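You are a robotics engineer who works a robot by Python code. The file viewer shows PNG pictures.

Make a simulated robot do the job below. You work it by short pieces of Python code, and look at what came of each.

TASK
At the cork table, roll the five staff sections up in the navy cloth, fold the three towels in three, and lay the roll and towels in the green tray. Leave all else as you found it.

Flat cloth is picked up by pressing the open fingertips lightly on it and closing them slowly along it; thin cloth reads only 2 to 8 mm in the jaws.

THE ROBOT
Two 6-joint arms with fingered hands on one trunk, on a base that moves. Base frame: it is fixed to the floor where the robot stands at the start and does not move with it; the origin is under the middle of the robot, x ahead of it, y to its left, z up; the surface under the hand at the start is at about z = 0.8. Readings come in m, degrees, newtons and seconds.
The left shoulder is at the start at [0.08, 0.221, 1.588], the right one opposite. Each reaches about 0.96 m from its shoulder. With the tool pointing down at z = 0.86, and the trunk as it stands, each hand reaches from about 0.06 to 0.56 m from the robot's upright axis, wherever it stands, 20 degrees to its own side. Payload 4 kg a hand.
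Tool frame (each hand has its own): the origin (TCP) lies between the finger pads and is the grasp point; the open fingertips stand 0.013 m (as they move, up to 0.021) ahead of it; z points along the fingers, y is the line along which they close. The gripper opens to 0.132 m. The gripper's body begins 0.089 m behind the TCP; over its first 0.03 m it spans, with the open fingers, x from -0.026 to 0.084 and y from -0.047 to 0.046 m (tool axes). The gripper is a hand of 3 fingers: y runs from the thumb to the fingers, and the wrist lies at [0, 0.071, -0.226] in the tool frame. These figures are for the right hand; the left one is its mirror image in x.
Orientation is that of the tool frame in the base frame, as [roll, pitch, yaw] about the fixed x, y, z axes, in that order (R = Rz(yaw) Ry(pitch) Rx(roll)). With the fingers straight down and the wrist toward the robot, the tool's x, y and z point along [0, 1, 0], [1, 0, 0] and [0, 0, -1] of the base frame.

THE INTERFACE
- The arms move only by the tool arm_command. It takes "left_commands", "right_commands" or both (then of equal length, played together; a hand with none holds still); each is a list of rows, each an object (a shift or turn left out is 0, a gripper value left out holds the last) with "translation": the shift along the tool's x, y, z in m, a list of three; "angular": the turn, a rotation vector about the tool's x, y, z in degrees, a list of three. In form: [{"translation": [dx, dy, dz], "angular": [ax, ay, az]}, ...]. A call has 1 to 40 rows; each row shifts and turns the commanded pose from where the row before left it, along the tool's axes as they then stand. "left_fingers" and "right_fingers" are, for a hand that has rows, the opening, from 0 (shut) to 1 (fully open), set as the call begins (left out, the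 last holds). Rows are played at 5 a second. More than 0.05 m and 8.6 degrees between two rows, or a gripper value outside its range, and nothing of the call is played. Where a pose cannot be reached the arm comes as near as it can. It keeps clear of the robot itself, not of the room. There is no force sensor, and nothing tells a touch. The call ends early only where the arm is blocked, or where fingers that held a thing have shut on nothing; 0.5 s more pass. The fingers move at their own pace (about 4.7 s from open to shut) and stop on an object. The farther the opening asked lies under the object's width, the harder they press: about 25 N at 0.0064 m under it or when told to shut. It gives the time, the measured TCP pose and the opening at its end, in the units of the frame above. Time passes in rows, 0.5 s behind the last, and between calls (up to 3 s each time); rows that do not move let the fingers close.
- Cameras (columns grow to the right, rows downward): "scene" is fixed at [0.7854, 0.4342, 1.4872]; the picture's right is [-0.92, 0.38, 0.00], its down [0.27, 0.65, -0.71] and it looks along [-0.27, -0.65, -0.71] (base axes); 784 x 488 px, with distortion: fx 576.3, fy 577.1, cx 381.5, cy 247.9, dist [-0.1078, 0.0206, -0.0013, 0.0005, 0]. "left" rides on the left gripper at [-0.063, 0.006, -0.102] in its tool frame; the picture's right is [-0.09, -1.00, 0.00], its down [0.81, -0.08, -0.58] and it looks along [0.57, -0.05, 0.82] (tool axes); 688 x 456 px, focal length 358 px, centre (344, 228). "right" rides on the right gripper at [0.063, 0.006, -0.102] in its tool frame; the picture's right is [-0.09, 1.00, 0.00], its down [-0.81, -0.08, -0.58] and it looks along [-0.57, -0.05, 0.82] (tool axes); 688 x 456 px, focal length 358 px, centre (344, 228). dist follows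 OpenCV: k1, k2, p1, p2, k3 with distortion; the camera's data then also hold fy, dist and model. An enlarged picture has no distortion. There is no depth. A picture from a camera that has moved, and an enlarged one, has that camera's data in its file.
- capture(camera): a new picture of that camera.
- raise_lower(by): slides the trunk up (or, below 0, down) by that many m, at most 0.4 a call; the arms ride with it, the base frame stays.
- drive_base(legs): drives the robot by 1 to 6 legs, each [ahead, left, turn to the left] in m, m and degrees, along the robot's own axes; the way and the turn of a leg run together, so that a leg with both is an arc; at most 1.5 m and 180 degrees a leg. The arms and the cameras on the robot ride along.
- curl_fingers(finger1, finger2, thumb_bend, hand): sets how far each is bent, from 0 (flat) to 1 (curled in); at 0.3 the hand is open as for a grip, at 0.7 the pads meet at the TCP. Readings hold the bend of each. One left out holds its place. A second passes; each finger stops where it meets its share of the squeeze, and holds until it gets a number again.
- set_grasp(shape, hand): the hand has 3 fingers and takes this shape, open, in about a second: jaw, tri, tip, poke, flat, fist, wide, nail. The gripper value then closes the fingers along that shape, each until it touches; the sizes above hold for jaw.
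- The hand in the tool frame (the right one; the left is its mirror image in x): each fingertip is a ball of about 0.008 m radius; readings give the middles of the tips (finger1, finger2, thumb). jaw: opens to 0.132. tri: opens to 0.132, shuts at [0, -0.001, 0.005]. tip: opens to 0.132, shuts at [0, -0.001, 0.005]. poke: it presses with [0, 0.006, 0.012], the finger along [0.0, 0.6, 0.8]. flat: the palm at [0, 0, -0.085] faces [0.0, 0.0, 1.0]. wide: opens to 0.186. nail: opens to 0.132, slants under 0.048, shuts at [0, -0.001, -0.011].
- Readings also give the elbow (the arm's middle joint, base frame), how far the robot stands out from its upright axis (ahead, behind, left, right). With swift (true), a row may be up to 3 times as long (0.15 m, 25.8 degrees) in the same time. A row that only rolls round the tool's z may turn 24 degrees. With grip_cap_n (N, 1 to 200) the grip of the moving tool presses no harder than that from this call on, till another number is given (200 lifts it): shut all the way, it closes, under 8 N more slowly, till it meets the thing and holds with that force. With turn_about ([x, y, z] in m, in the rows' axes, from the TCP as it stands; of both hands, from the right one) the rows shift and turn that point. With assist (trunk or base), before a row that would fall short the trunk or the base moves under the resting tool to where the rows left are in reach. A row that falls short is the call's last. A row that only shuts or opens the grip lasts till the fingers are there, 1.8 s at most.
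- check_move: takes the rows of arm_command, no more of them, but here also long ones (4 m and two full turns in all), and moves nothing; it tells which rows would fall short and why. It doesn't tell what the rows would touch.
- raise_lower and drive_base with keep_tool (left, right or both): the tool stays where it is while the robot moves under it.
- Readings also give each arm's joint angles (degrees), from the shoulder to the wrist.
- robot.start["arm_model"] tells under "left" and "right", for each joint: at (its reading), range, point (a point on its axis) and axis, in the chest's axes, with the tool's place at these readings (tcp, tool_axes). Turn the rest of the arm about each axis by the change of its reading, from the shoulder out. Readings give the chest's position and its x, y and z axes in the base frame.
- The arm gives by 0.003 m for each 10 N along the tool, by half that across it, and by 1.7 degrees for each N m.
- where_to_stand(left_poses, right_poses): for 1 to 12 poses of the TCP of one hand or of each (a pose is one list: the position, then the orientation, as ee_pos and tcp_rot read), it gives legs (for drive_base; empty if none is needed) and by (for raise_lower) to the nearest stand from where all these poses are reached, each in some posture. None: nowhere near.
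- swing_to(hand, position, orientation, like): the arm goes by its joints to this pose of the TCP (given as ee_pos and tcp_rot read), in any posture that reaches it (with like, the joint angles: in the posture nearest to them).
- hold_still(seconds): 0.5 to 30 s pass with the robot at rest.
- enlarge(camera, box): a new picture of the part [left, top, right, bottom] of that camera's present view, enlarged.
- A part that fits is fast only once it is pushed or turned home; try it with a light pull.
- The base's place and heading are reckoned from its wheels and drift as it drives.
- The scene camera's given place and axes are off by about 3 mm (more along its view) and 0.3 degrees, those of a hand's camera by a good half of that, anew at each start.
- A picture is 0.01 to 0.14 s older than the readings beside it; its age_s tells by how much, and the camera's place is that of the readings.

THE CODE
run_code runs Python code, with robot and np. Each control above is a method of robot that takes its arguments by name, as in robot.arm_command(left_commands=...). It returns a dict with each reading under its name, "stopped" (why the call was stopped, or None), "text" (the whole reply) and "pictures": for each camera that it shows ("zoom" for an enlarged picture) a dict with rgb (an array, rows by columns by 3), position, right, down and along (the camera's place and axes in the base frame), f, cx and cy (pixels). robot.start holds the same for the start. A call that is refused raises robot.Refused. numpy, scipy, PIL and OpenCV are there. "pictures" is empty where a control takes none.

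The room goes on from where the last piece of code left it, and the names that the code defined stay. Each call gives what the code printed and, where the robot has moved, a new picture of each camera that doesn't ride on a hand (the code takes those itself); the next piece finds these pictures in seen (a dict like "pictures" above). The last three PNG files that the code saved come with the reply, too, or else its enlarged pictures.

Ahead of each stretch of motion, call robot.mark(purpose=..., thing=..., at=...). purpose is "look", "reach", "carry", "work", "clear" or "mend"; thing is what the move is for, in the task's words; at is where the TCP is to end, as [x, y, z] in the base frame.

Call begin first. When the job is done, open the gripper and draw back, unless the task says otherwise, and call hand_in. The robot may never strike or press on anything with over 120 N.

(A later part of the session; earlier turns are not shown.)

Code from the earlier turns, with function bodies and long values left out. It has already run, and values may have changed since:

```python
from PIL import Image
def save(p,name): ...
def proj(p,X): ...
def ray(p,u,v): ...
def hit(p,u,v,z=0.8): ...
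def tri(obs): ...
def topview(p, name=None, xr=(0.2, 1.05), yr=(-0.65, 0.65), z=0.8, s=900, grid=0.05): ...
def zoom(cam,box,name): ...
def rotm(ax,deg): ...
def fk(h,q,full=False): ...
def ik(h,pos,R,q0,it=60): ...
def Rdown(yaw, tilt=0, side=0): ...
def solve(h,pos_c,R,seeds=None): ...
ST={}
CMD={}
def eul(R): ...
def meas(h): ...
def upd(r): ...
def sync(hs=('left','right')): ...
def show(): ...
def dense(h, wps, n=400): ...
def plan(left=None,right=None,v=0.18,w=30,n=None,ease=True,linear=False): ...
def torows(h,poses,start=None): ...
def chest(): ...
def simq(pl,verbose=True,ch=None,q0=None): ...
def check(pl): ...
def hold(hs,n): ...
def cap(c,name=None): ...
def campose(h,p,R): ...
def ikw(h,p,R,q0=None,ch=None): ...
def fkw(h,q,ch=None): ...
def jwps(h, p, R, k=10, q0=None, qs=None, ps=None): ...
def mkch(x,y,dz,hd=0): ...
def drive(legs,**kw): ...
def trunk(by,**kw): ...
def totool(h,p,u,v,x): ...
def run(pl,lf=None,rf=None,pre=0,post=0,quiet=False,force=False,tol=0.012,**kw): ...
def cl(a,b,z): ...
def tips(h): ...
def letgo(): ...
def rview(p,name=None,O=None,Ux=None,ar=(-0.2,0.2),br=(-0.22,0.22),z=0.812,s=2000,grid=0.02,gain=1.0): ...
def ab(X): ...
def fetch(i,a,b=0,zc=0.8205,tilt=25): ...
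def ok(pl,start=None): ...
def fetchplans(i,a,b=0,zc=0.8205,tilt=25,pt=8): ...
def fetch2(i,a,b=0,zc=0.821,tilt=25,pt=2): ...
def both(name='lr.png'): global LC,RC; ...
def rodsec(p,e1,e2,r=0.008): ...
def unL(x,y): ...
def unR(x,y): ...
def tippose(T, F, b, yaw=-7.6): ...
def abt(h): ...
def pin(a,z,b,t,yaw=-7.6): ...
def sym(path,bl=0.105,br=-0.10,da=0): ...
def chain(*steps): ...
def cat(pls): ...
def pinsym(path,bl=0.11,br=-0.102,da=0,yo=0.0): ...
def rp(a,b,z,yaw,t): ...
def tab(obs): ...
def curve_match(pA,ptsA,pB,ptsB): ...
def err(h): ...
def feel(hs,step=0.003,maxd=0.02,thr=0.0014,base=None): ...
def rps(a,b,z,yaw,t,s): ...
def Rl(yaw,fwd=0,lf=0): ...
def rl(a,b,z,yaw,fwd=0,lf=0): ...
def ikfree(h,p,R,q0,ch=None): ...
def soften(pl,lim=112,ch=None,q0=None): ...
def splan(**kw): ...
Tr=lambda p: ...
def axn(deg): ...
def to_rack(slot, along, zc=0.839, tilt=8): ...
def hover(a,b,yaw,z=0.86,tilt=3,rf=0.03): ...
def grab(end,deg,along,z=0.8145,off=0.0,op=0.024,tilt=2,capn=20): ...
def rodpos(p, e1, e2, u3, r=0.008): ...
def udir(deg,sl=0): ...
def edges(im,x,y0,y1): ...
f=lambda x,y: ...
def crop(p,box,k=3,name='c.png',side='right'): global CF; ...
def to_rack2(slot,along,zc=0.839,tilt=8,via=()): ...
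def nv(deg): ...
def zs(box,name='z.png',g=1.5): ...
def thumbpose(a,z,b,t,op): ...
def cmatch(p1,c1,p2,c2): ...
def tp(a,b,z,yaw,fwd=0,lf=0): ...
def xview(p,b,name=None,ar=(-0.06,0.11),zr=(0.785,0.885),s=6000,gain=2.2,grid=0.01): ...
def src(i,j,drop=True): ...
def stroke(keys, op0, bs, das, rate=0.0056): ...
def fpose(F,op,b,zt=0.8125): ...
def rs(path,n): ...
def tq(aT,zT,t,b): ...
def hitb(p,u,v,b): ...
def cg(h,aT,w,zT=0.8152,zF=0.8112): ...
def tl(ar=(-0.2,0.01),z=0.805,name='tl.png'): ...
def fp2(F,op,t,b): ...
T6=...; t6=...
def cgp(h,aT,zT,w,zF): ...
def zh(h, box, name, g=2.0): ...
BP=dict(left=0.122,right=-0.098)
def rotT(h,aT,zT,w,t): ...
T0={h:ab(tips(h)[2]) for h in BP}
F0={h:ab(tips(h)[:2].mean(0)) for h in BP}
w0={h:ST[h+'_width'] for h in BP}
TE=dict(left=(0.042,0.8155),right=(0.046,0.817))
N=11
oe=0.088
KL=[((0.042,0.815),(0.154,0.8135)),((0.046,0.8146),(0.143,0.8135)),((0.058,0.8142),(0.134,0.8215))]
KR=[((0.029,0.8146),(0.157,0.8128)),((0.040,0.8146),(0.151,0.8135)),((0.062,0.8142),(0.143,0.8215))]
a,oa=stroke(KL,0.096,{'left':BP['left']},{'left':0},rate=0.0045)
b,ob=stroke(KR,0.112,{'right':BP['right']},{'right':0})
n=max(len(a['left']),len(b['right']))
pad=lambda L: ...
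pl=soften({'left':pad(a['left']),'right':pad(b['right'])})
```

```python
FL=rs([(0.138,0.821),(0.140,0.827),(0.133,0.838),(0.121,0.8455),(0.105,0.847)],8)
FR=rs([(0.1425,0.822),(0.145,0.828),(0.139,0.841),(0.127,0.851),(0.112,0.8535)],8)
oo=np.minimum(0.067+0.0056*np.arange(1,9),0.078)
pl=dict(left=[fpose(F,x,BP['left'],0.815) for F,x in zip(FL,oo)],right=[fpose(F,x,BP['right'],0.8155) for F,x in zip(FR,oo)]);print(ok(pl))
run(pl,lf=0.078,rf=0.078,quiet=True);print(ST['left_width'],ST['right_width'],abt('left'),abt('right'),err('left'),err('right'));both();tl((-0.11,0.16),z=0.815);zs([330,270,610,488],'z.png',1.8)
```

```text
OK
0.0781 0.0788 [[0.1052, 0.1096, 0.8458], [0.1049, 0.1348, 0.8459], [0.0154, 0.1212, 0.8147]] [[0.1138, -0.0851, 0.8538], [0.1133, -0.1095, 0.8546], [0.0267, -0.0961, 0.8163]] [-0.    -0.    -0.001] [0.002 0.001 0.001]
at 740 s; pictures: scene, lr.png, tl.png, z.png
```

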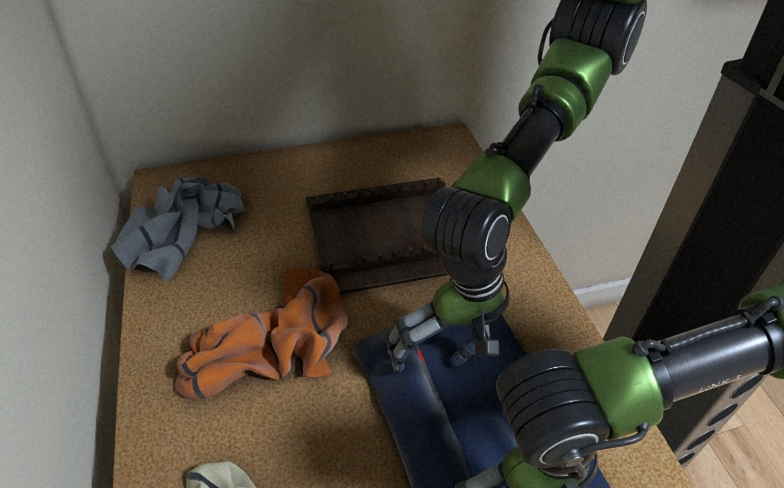

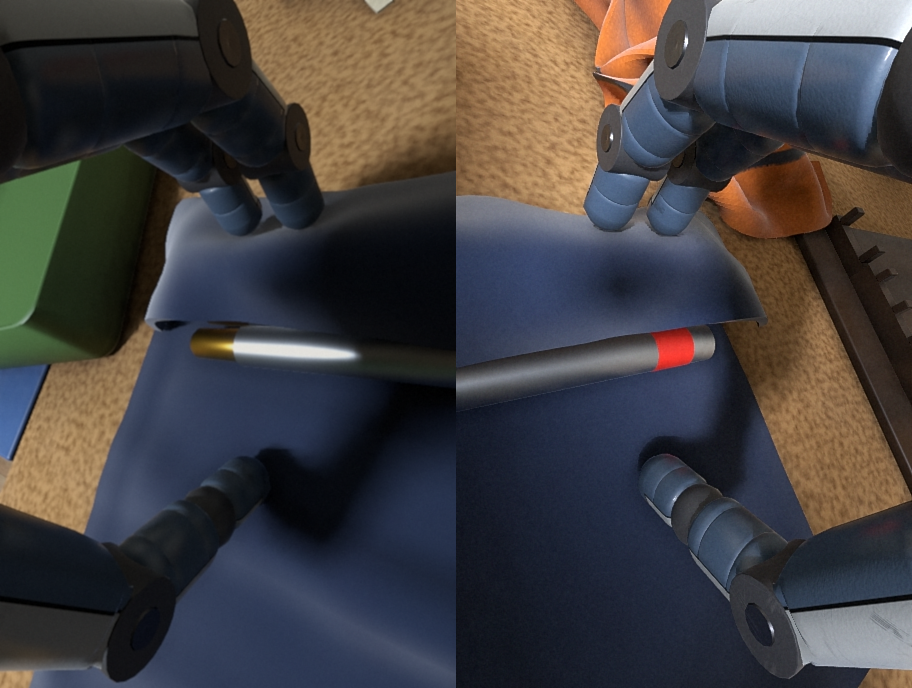

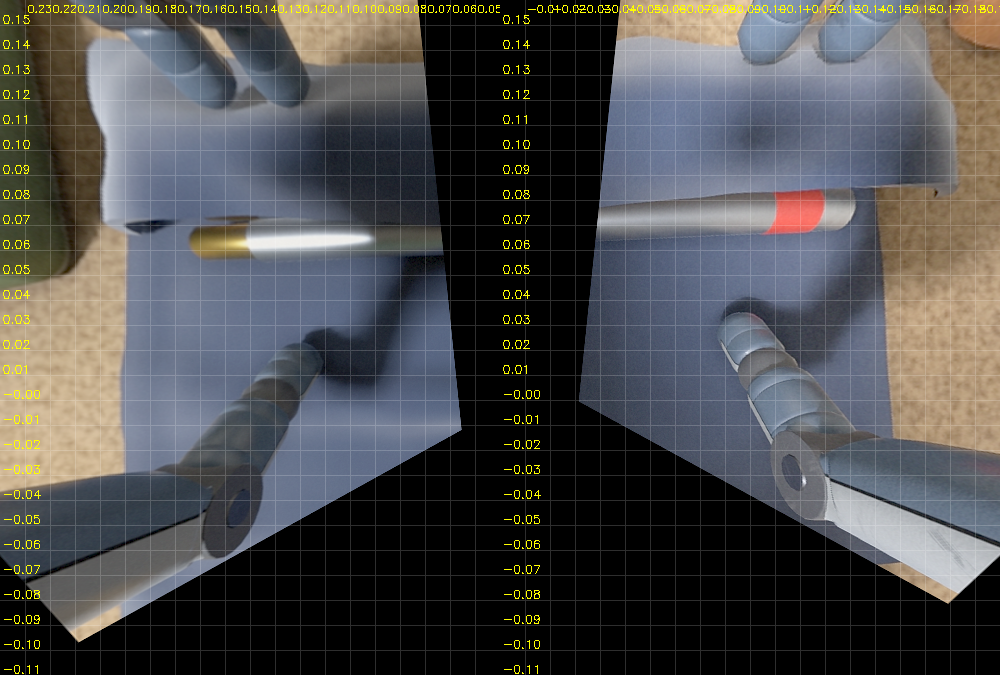

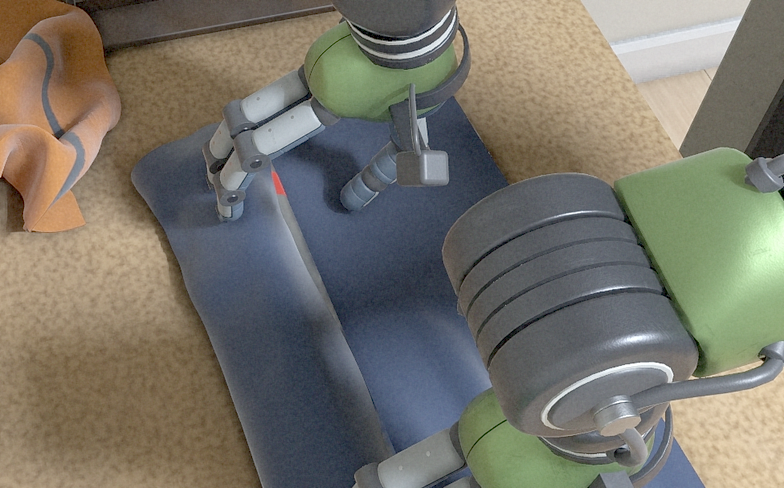

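```python
robot.mark(purpose='mend',thing='navy cloth',at=cl(0.1,0.122,0.83).tolist())
# fingers to the near part of the top, thumbs off the cloth
pl=splan(left=[fpose((0.094,0.846),0.078,BP['left'],0.822)],right=[fpose((0.102,0.854),0.078,BP['right'],0.823)],n=2)
run(pl,quiet=True);b0={h:err(h)[2] for h in BP};print(abt('left'),abt('right'),b0)
for k in range(4):
    act=[h for h in BP if err(h)[2]-b0[h]<0.0009]
    if not act:break
    F={h:ab(CMD[h][0]+CMD[h][1]@np.array([0,0.047,0.0045])) for h in BP}
    run({h:[fpose((F[h][0],F[h][2]-(0.0035 if h in act else 0)),0.078,BP[h],0.819)] for h in BP},quiet=True,force=True)
    print({h:(tips(h)[:2,2].mean().round(4),round((err(h)[2]-b0[h])*1000,1),ST[h+'_width']) for h in BP})
both()
```

```text
[[0.0955, 0.1098, 0.8452], [0.0952, 0.135, 0.8453], [0.0033, 0.1215, 0.8221]] [[0.104, -0.085, 0.8546], [0.1035, -0.1094, 0.8554], [0.0144, -0.0963, 0.8237]] {'left': np.float64(-0.0003508557407453372), 'right': np.float64(0.001551751219582731)}
{'left': (np.float64(0.8412), np.float64(-0.4), 0.0777), 'right': (np.float64(0.8509), np.float64(-0.3), 0.0788)}
{'left': (np.float64(0.8387), np.float64(0.6), 0.0777), 'right': (np.float64(0.8477), np.float64(-0.1), 0.0788)}
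{'left': (np.float64(0.8351), np.float64(0.3), 0.0779), 'right': (np.float64(0.8442), np.float64(-0.2), 0.0788)}
{'left': (np.float64(0.8334), np.float64(1.8), 0.0781), 'right': (np.float64(0.841), np.float64(-0.0), 0.0788)}
at 744 s; pictures: scene, lr.png
```

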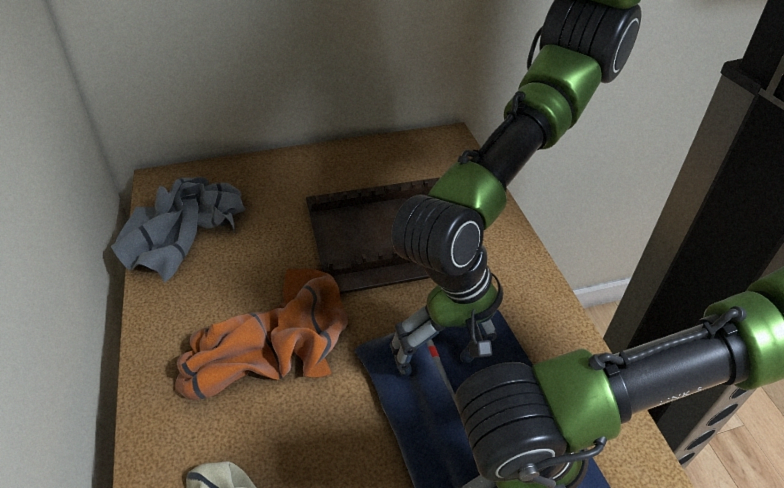

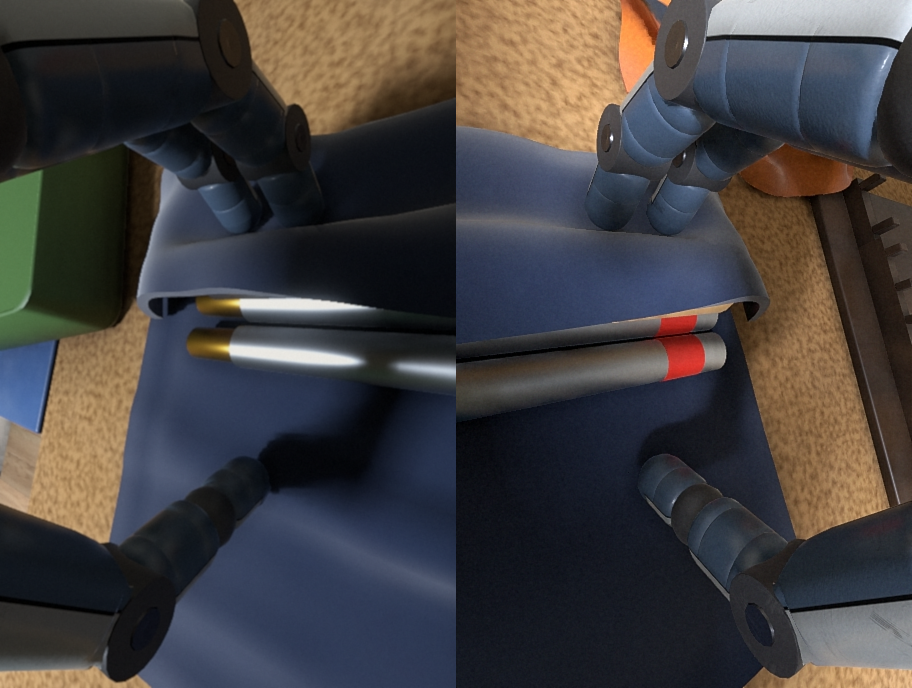

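```python
zl=robot.enlarge(camera='left',box=[250,255,400,355])['pictures']['zoom'];Image.fromarray(np.rot90((255*(zl['rgb']/255.)**(1/2.2)).astype(np.uint8),-1)).save('c.png')
p=np.array(unR(735,305));zr=robot.enlarge(camera='right',box=[int(p[0]-75),int(p[1]-50),int(p[0]+75),int(p[1]+50)])['pictures']['zoom'];Image.fromarray(np.rot90((255*(zr['rgb']/255.)**(1/2.4)).astype(np.uint8),1)).save('c2.png')
print(unL(165,305),p);zs([335,300,485,420],'z.png',2.0)
```

```text
(305, 290) [382 279]
at 744 s; pictures: c.png, c2.png, z.png
```

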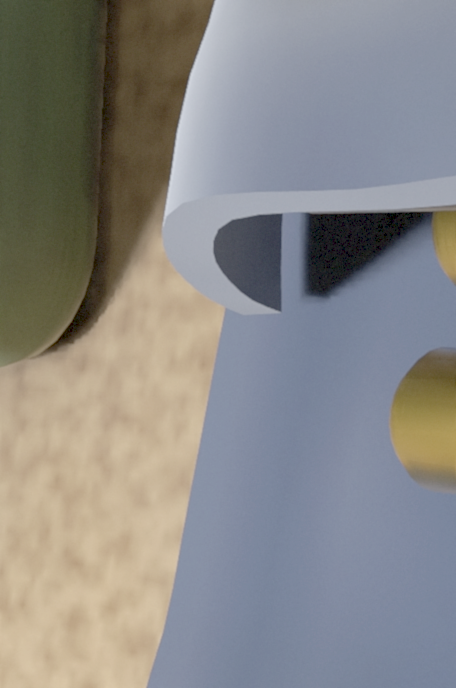

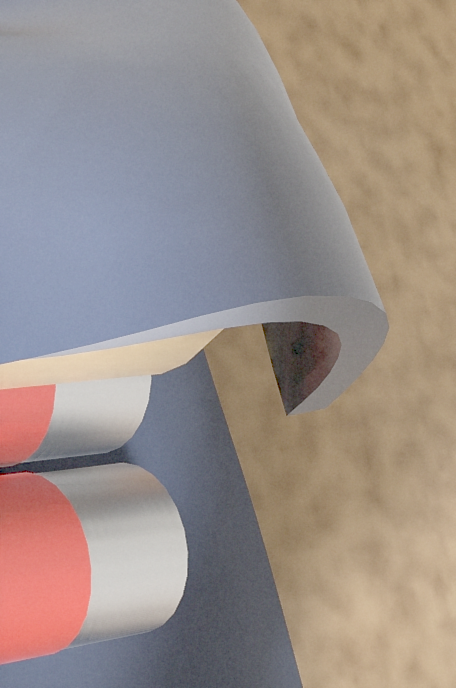

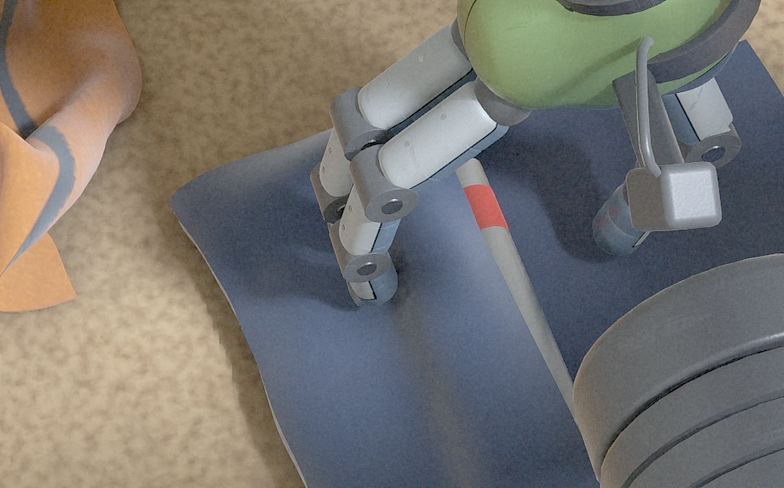

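```python
KL=[((0.057,0.8302),(0.108,0.8328)),((0.092,0.8315),(0.108,0.8335))]
KR=[((0.068,0.8335),(0.119,0.8372)),((0.103,0.8385),(0.119,0.8392))]
oL=tippose(*KL[0],0)[1];oR=tippose(*KR[0],0)[1]
pl=splan(left=[tippose((0.012,0.832),(0.098,0.852),BP['left'])[0],tippose((0.04,0.838),(0.109,0.848),BP['left'])[0],tippose(*KL[0],BP['left'])[0]],
         right=[tippose((0.022,0.836),(0.107,0.858),BP['right'])[0],tippose((0.05,0.842),(0.12,0.853),BP['right'])[0],tippose(*KR[0],BP['right'])[0]],n=10);print(ok(pl),oL,oR)
run(pl,lf=oL,rf=oR,quiet=True);print(ST['left_width'],ST['right_width'],abt('left'),abt('right'),err('left'),err('right'));both()
```

```text
OK 0.035066231503802975 0.03513403954314581
0.0365 0.0363 [[0.1084, 0.1101, 0.8317], [0.1092, 0.1342, 0.8318], [0.0555, 0.1219, 0.8307]] [[0.1208, -0.0846, 0.8375], [0.1213, -0.1083, 0.8376], [0.0688, -0.097, 0.8347]] [ 0.  0. -0.] [0.002 0.001 0.001]
at 747 s; pictures: scene, lr.png
```

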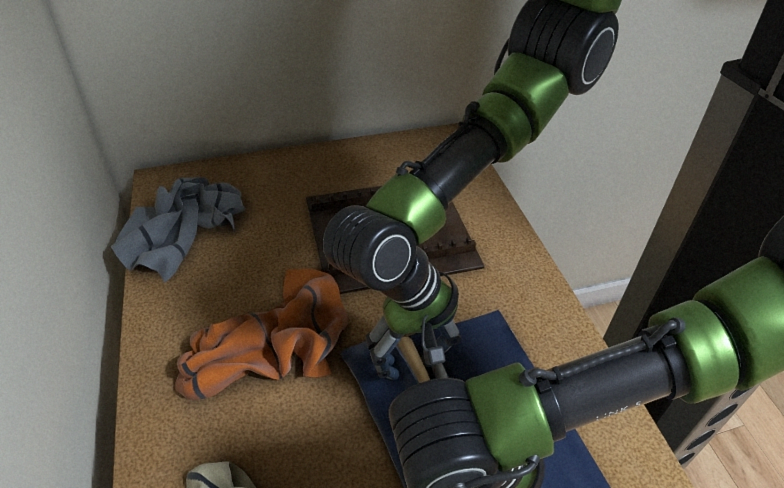

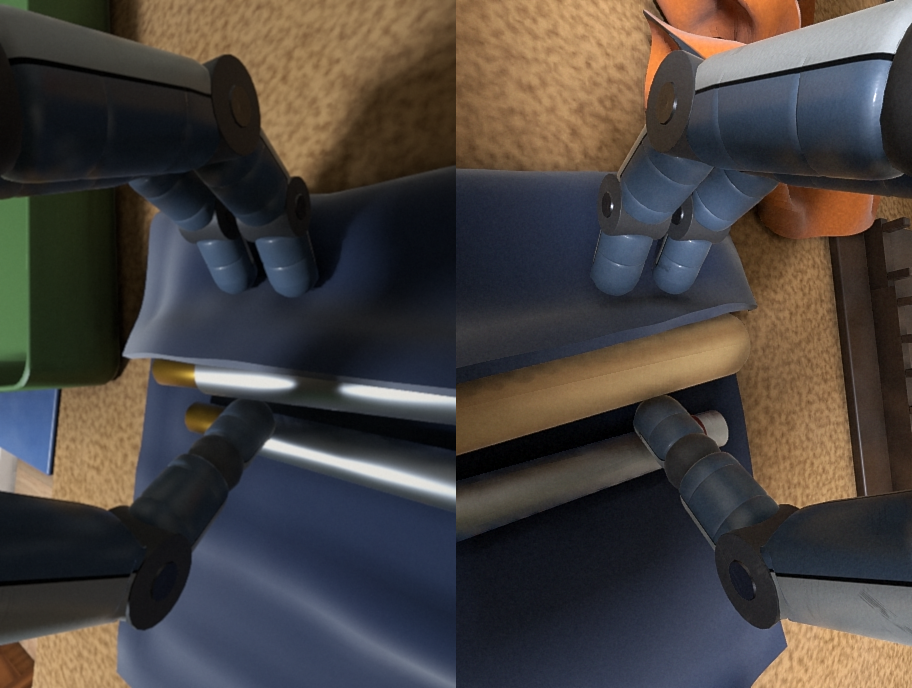

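```python
FL=rs([(0.1088,0.832),(0.098,0.8375),(0.088,0.8428),(0.076,0.844),(0.063,0.839),(0.052,0.834)],10)
FR=rs([(0.121,0.837),(0.111,0.8435),(0.10,0.8505),(0.087,0.8522),(0.073,0.845),(0.062,0.8355)],10)
pl=soften(dict(left=[fp2(F,0.0365,min(12,3+k*1.5),BP['left']) for k,F in enumerate(FL)],right=[fp2(F,0.0365,min(12,4+k*1.5),BP['right']) for k,F in enumerate(FR)]));print(ok(pl))
print([round(ab(p+R@np.array([0,-0.026,0.004]))[2],4) for p,R in pl['left']],[round(ab(p+R@np.array([0,-0.026,0.004]))[0],3) for p,R in pl['left']])
robot.mark(purpose='work',thing='navy cloth',at=pl['left'][-1][0].tolist())
run(pl,quiet=True);print(ST['left_width'],ST['right_width'],abt('left'),abt('right'),err('left'),err('right'));both();tl((-0.11,0.16),z=0.815);zs([330,270,610,488],'z.png',1.8)
```

```text
OK
[np.float64(0.8324), np.float64(0.834), np.float64(0.8355), np.float64(0.8366), np.float64(0.8358), np.float64(0.8345), np.float64(0.8309), np.float64(0.8287), np.float64(0.8262), np.float64(0.8236)] [np.float64(0.051), np.float64(0.046), np.float64(0.04), np.float64(0.035), np.float64(0.029), np.float64(0.023), np.float64(0.018), np.float64(0.012), np.float64(0.006), np.float64(0.001)]
0.0365 0.0365 [[0.0516, 0.1096, 0.8326], [0.0523, 0.1337, 0.8327], [-0.0005, 0.1213, 0.8233]] [[0.0638, -0.0849, 0.8366], [0.0642, -0.1086, 0.8369], [0.0127, -0.0973, 0.8268]] [-0. -0. -0.] [0.002 0.001 0.002]
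at 749 s; pictures: scene, lr.png, tl.png, z.png
```

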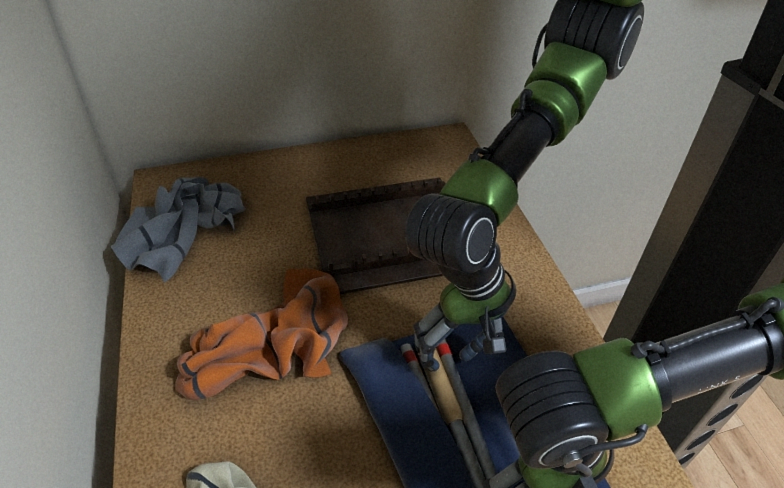

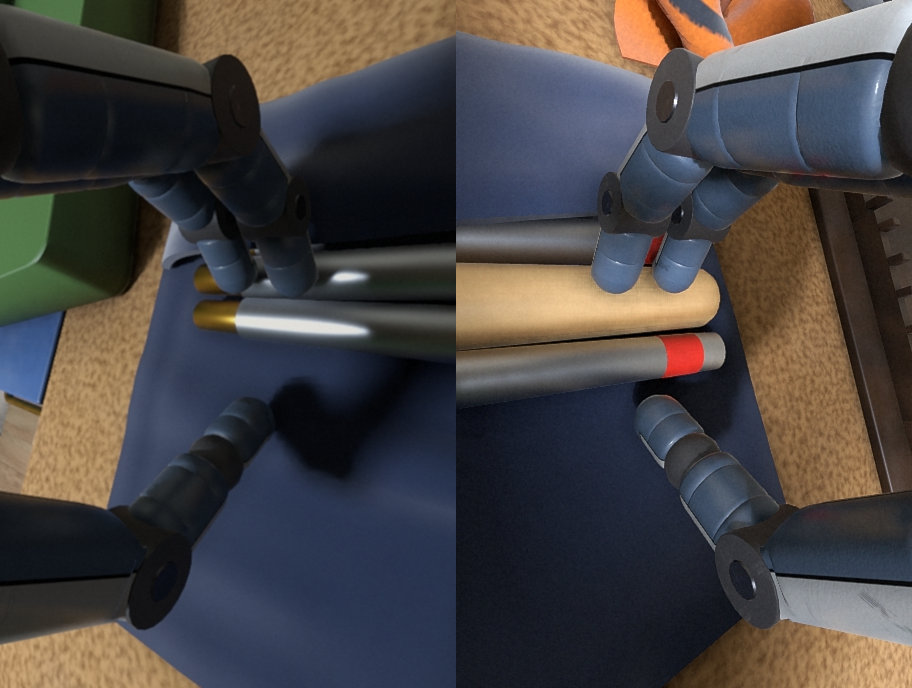

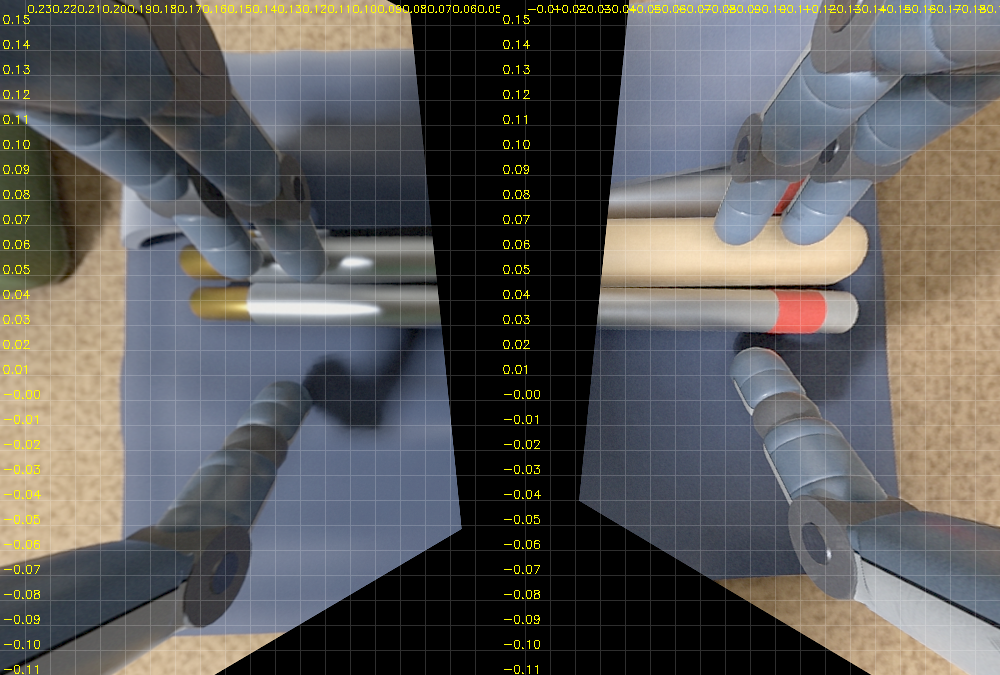

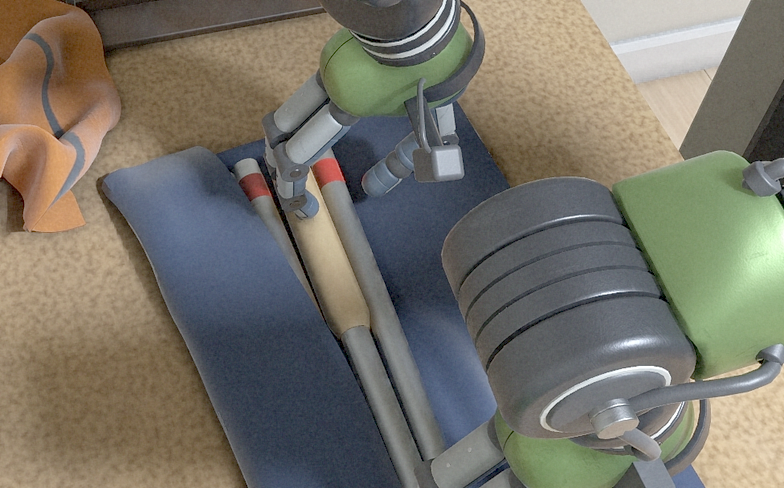

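```python
robot.mark(purpose='mend',thing='navy cloth',at=cl(0.08,0.122,0.835).tolist())
pl=cat(chain(dict(right=[rotT('right',0.012,0.815,0.0365,29),rotT('right',0.033,0.8146,0.0365,30)],left=[fp2((0.056,0.842),0.0365,11,BP['left']),fp2((0.07,0.853),0.0365,10,BP['left'])],n=7),
  dict(right=[rotT('right',0.032,0.835,0.0365,20),rotT('right',0.055,0.85,0.0365,12),rotT('right',0.076,0.846,0.0365,9)],left=[fp2((0.085,0.856),0.0365,10,BP['left']),fp2((0.098,0.856),0.0365,10,BP['left']),fp2((0.104,0.854),0.0365,9,BP['left'])],n=7)))
pl=soften(pl);print(ok(pl))
run(pl,quiet=True);print(abt('left'),abt('right'));both();tl((-0.02,0.2),z=0.824)
```

```text
OK
[[0.1031, 0.1102, 0.8527], [0.1039, 0.1343, 0.8528], [0.0506, 0.1219, 0.8459]] [[0.1272, -0.0848, 0.8549], [0.1262, -0.1099, 0.8553], [0.0763, -0.097, 0.8481]]
at 753 s; pictures: scene, lr.png, tl.png
```

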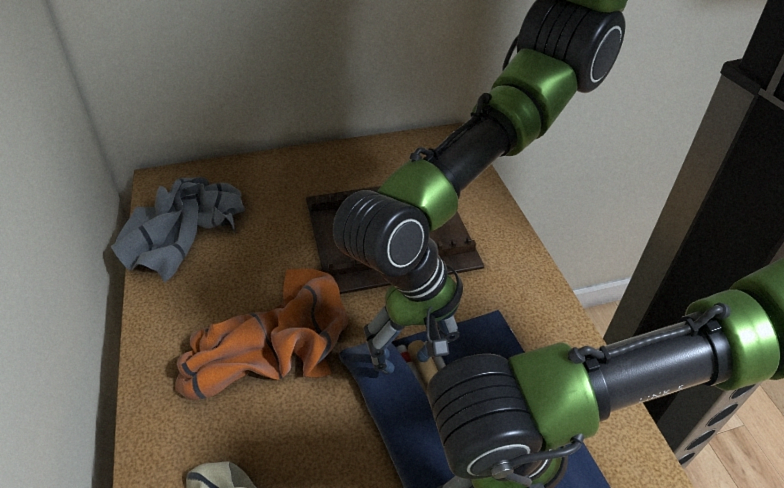

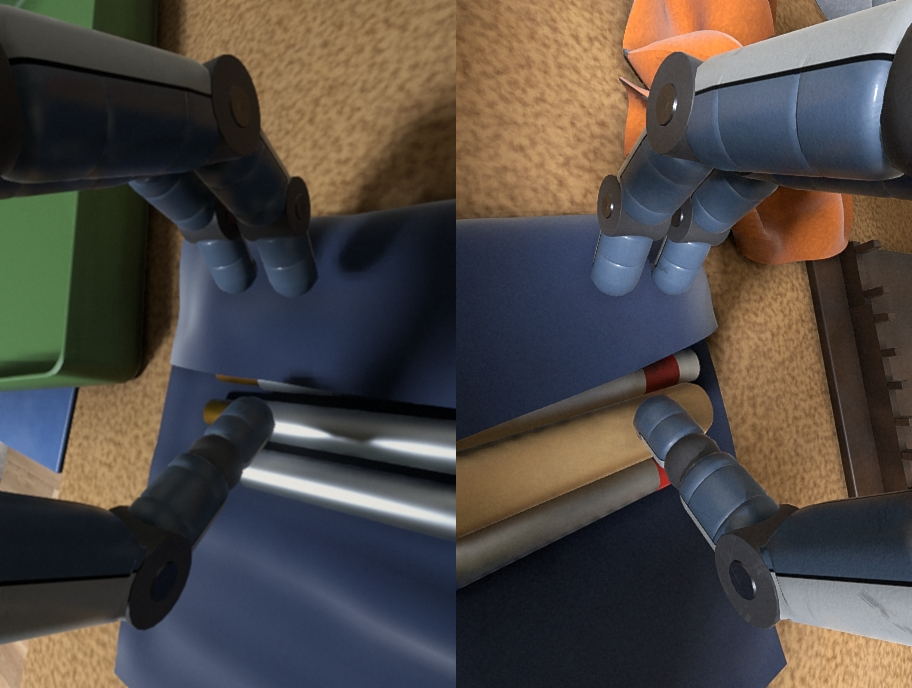

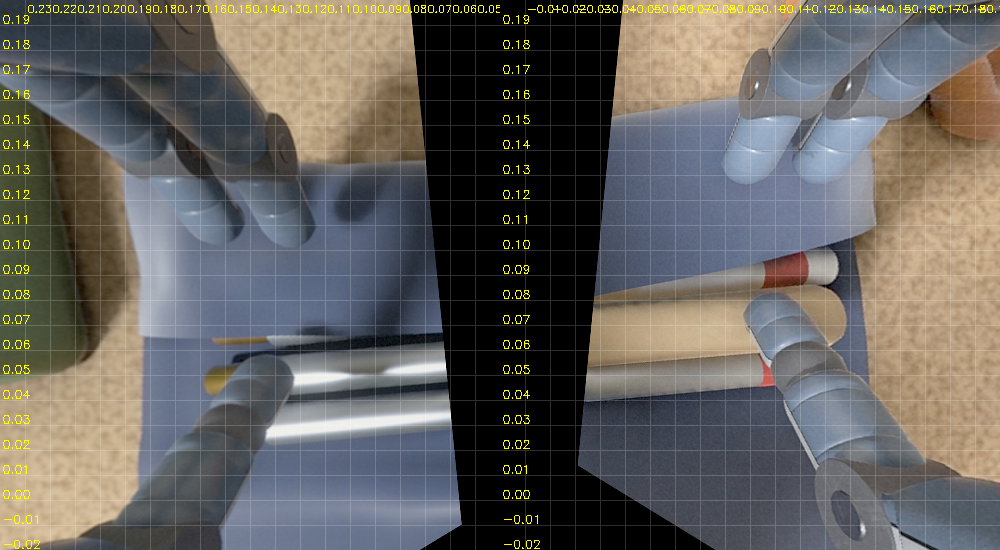

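```python
BP=dict(left=0.122,right=-0.086)
KL=[((0.052,0.8295),(0.101,0.8318)),((0.085,0.830),(0.101,0.8322))]
KR=[((0.084,0.8315),(0.128,0.8316)),((0.092,0.8292),(0.128,0.8312)),((0.112,0.8298),(0.128,0.8318))]
oL=tippose(*KL[0],0)[1];oR=tippose(*KR[0],0)[1]
pl=plan(left=[tippose(*KL[0],BP['left'])[0]],right=[tippose((0.082,0.843),(0.128,0.847),BP['right'])[0],tippose(*KR[0],BP['right'])[0]],n=5);print(ok(pl),oL,oR)
run(pl,lf=oL,rf=oR,quiet=True);print(ST['left_width'],ST['right_width'],abt('left'),abt('right'),err('left'),err('right'));both('a.png')
```

```text
OK 0.033053949891930216 0.028000113636216892
0.0336 0.0277 [[0.1014, 0.11, 0.8319], [0.1017, 0.1342, 0.8328], [0.0523, 0.1219, 0.8311]] [[0.1295, -0.0724, 0.8325], [0.1276, -0.0963, 0.8325], [0.0851, -0.0849, 0.8332]] [ 0.    -0.     0.001] [0.002 0.001 0.001]
at 754 s; pictures: scene, a.png
```

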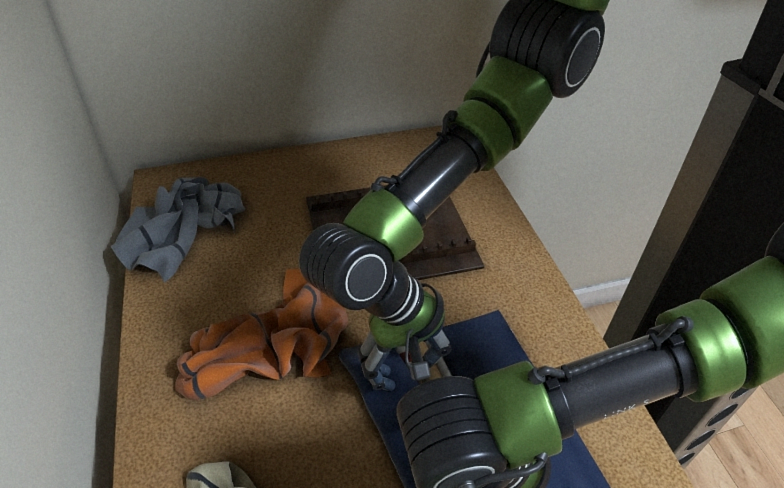

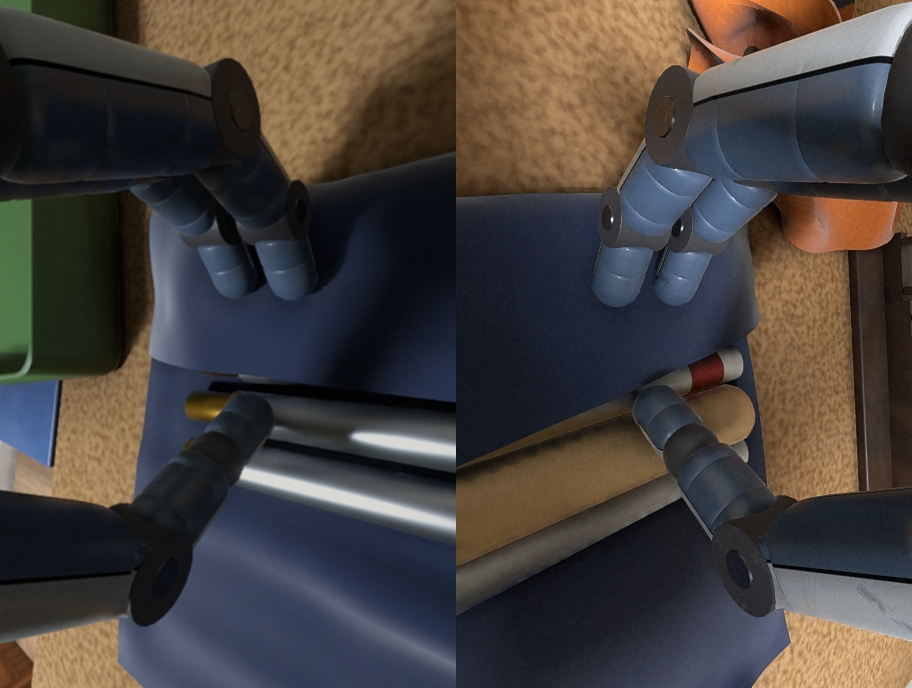

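```python
KL=[((0.057,0.8282),(0.101,0.8300)),((0.085,0.8285),(0.101,0.8305))]
KR=[((0.089,0.8277),(0.127,0.8290)),((0.111,0.8280),(0.127,0.8295))]
rowsL=[tippose(*KL[0],BP['left'])[0]];rowsR=[tippose(*KR[0],BP['right'])[0]]
for k in range(1,7):
    sL=min(1,k/5.0);sR=min(1,k/4.0)
    f=lambda K,s:tuple(tuple(np.array(K[0][i])*(1-s)+np.array(K[1][i])*s) for i in(0,1))
    rowsL.append(tippose(*f(KL,sL),BP['left'])[0]);rowsR.append(tippose(*f(KR,sR),BP['right'])[0])
pl={'left':rowsL,'right':rowsR};print(ok(pl))
run(pl,lf=0,rf=0,grip_cap_n=22,quiet=True);print(ST['left_width'],ST['right_width'],abt('left'),abt('right'));both('a.png')
pl=splan(left=[pin(0.085,0.852,BP['left'],12)],right=[pin(0.11,0.852,BP['right'],12)],v=0.06)
run(pl,quiet=True);both()
```

```text
OK
0.0 0.0 [[0.1037, 0.1094, 0.8312], [0.1057, 0.1336, 0.8325], [0.0876, 0.1217, 0.8308]] [[0.127, -0.0728, 0.831], [0.1276, -0.0967, 0.8314], [0.1132, -0.0843, 0.8304]]
at 759 s; pictures: scene, a.png, lr.png
```

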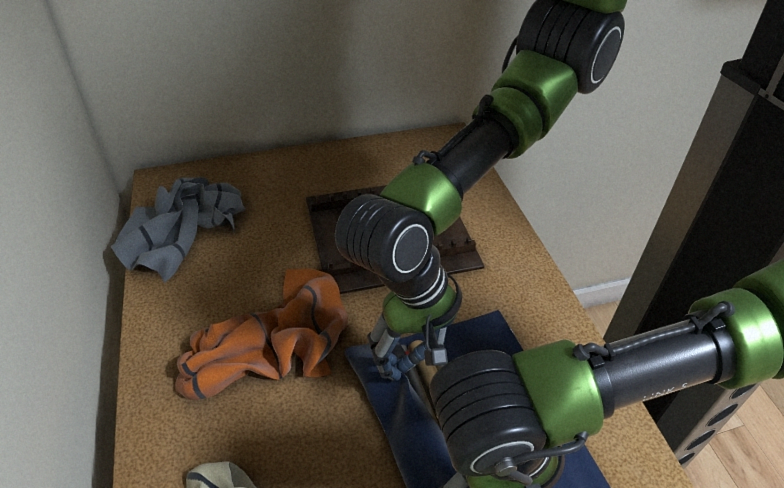

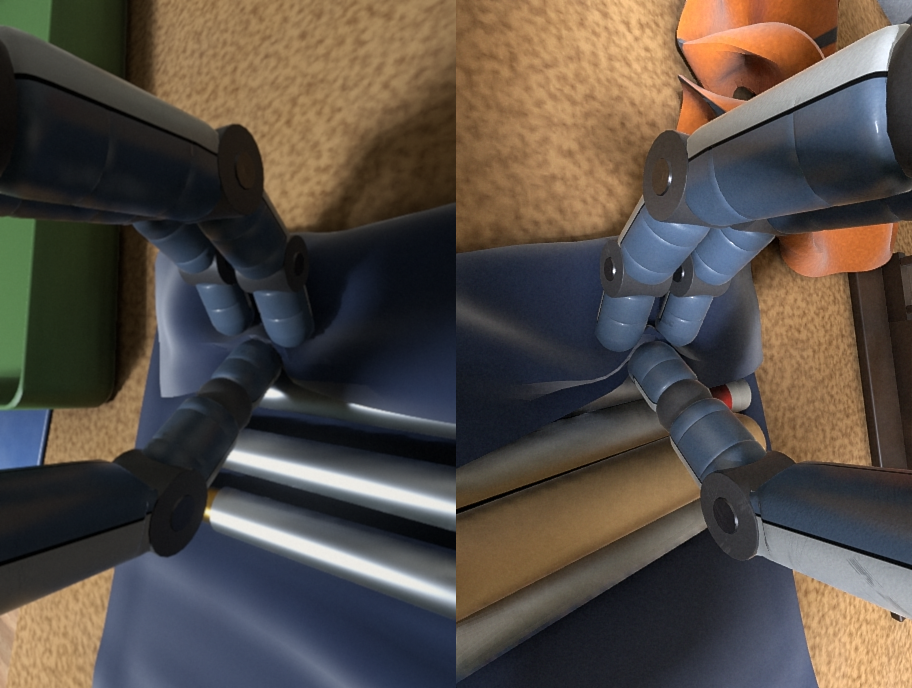

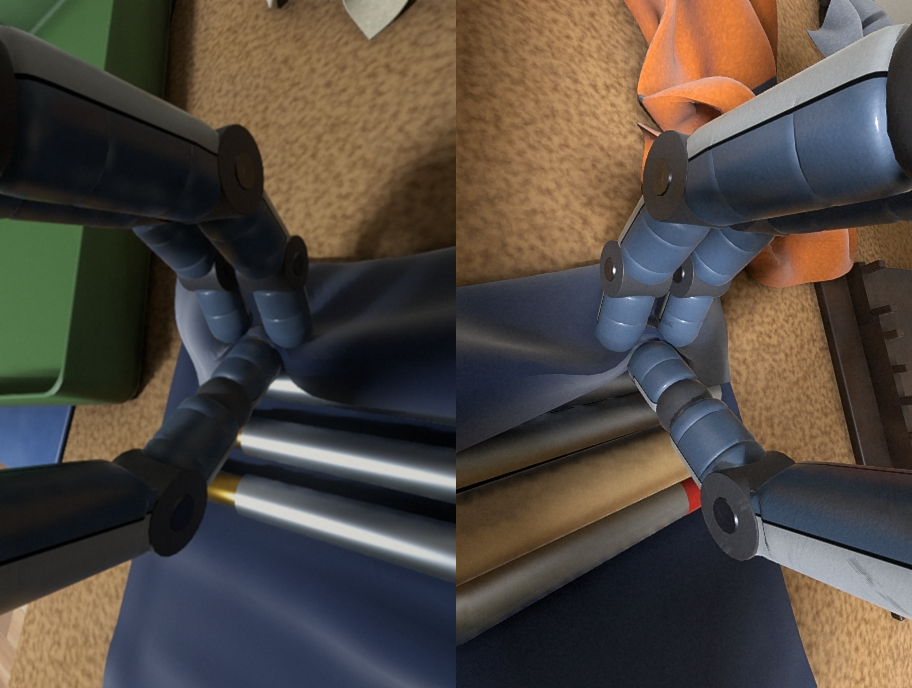

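```python
robot.mark(purpose='work',thing='navy cloth',at=cl(-0.003,0.122,0.835).tolist())
pl=splan(left=[pin(0.055,0.864,BP['left'],16),pin(0.02,0.856,BP['left'],18),pin(-0.003,0.835,BP['left'],16)],right=[pin(0.08,0.866,BP['right'],16),pin(0.045,0.858,BP['right'],18),pin(0.019,0.836,BP['right'],16)],v=0.06);print(ok(pl))
run(pl,quiet=True);print(abt('left'),abt('right'));both();tl((-0.11,0.16),z=0.815);zs([330,270,610,488],'z.png',1.8)
```

```text
OK
[[0.0089, 0.1098, 0.8367], [0.0075, 0.1333, 0.8388], [-0.0058, 0.1221, 0.8347]] [[0.0302, -0.0733, 0.8391], [0.0293, -0.0967, 0.8396], [0.0168, -0.0847, 0.8359]]
at 761 s; pictures: scene, lr.png, tl.png, z.png
```

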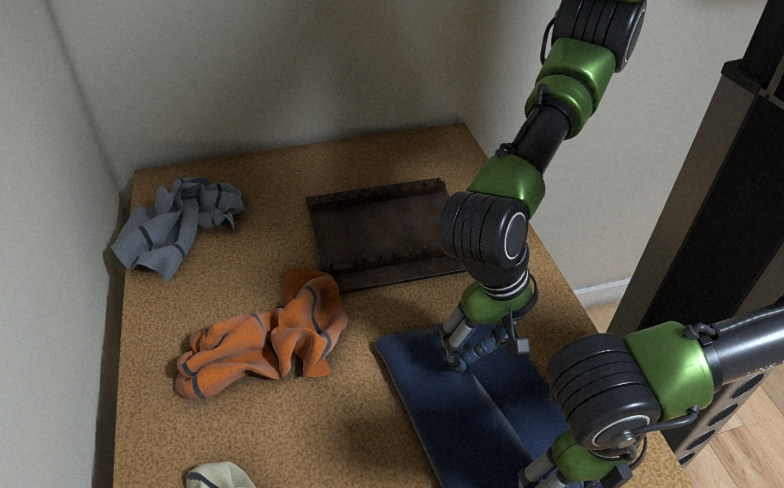

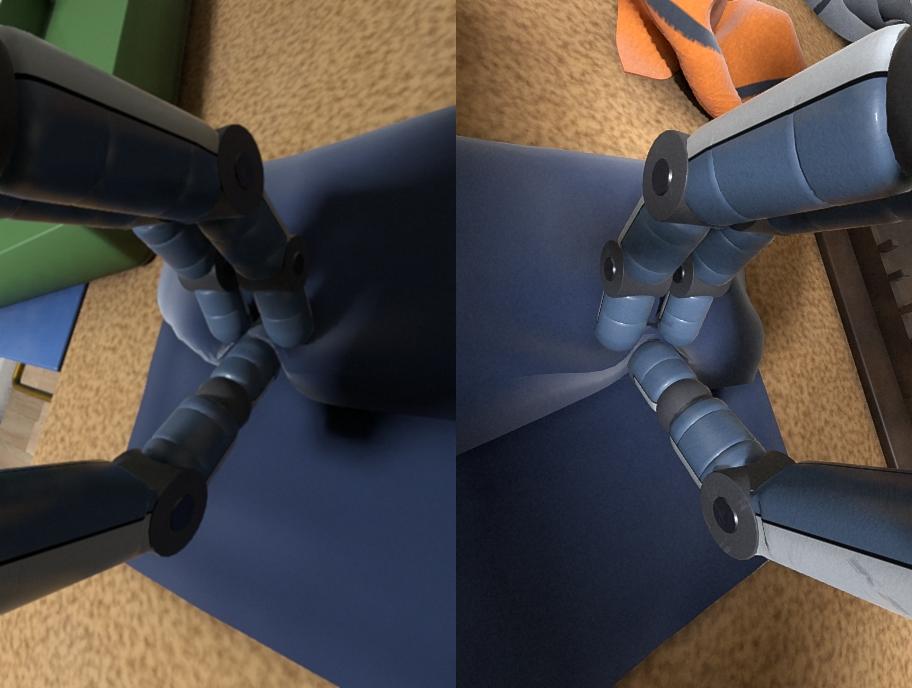

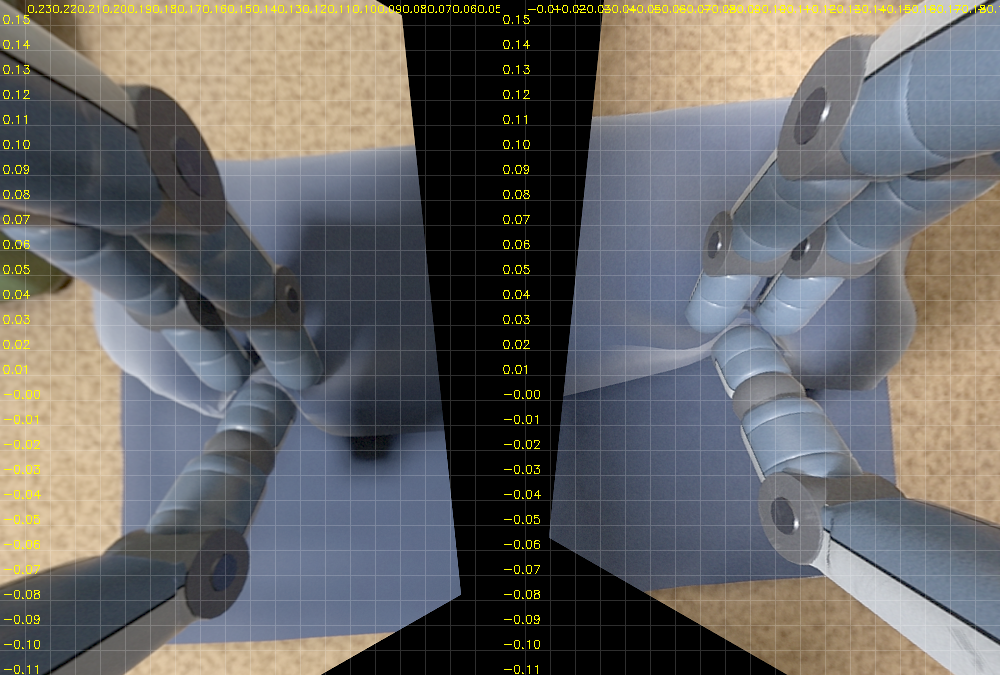

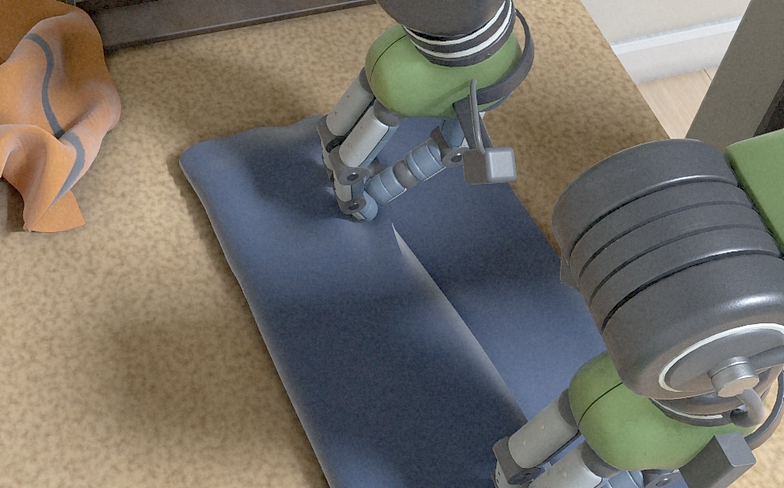

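```python
TH=dict(left=-0.010,right=0.005);oe=0.118
pl={}
for h in BP:
    F0=ab(tips(h)[:2].mean(0));F0=(F0[0],F0[2]);rows=[];N=21
    for k in range(1,N+1):
        o=min(0.0056*k,oe);d=o+0.016
        if k<=6:
            t=16-0.9*k;F=F0;T=(F[0]-d*np.cos(np.radians(t)),F[1]-d*np.sin(np.radians(t)));T6=T;t6=t
        else:
            s=(k-6)/(N-6);e=s*s*(3-2*s);up=min(1,(k-6)/6);up=up*up*(3-2*up)
            T=(T6[0]+(TH[h]-T6[0])*e,T6[1]+(0.843-T6[1])*up);t=t6+(6-t6)*e
            F=(T[0]+d*np.cos(np.radians(t)),T[1]+d*np.sin(np.radians(t)))
        rows.append(tippose(T,F,BP[h])[0])
    pl[h]=rows
pl=soften(pl);print(ok(pl))
robot.mark(purpose='reach',thing='navy cloth and staff sections',at=pl['left'][-1][0].tolist())
run(pl,lf=oe,rf=oe,quiet=True);print(abt('left'),abt('right'));both();zs([330,270,610,488],'z.png',1.8);tl((-0.11,0.16),z=0.812)
```

```text
OK
[[0.1236, 0.11, 0.8575], [0.1231, 0.1342, 0.8582], [-0.0101, 0.1226, 0.8399]] [[0.14, -0.0727, 0.8571], [0.1394, -0.0968, 0.8565], [0.0052, -0.0846, 0.8442]]
at 766 s; pictures: scene, lr.png, z.png, tl.png
```

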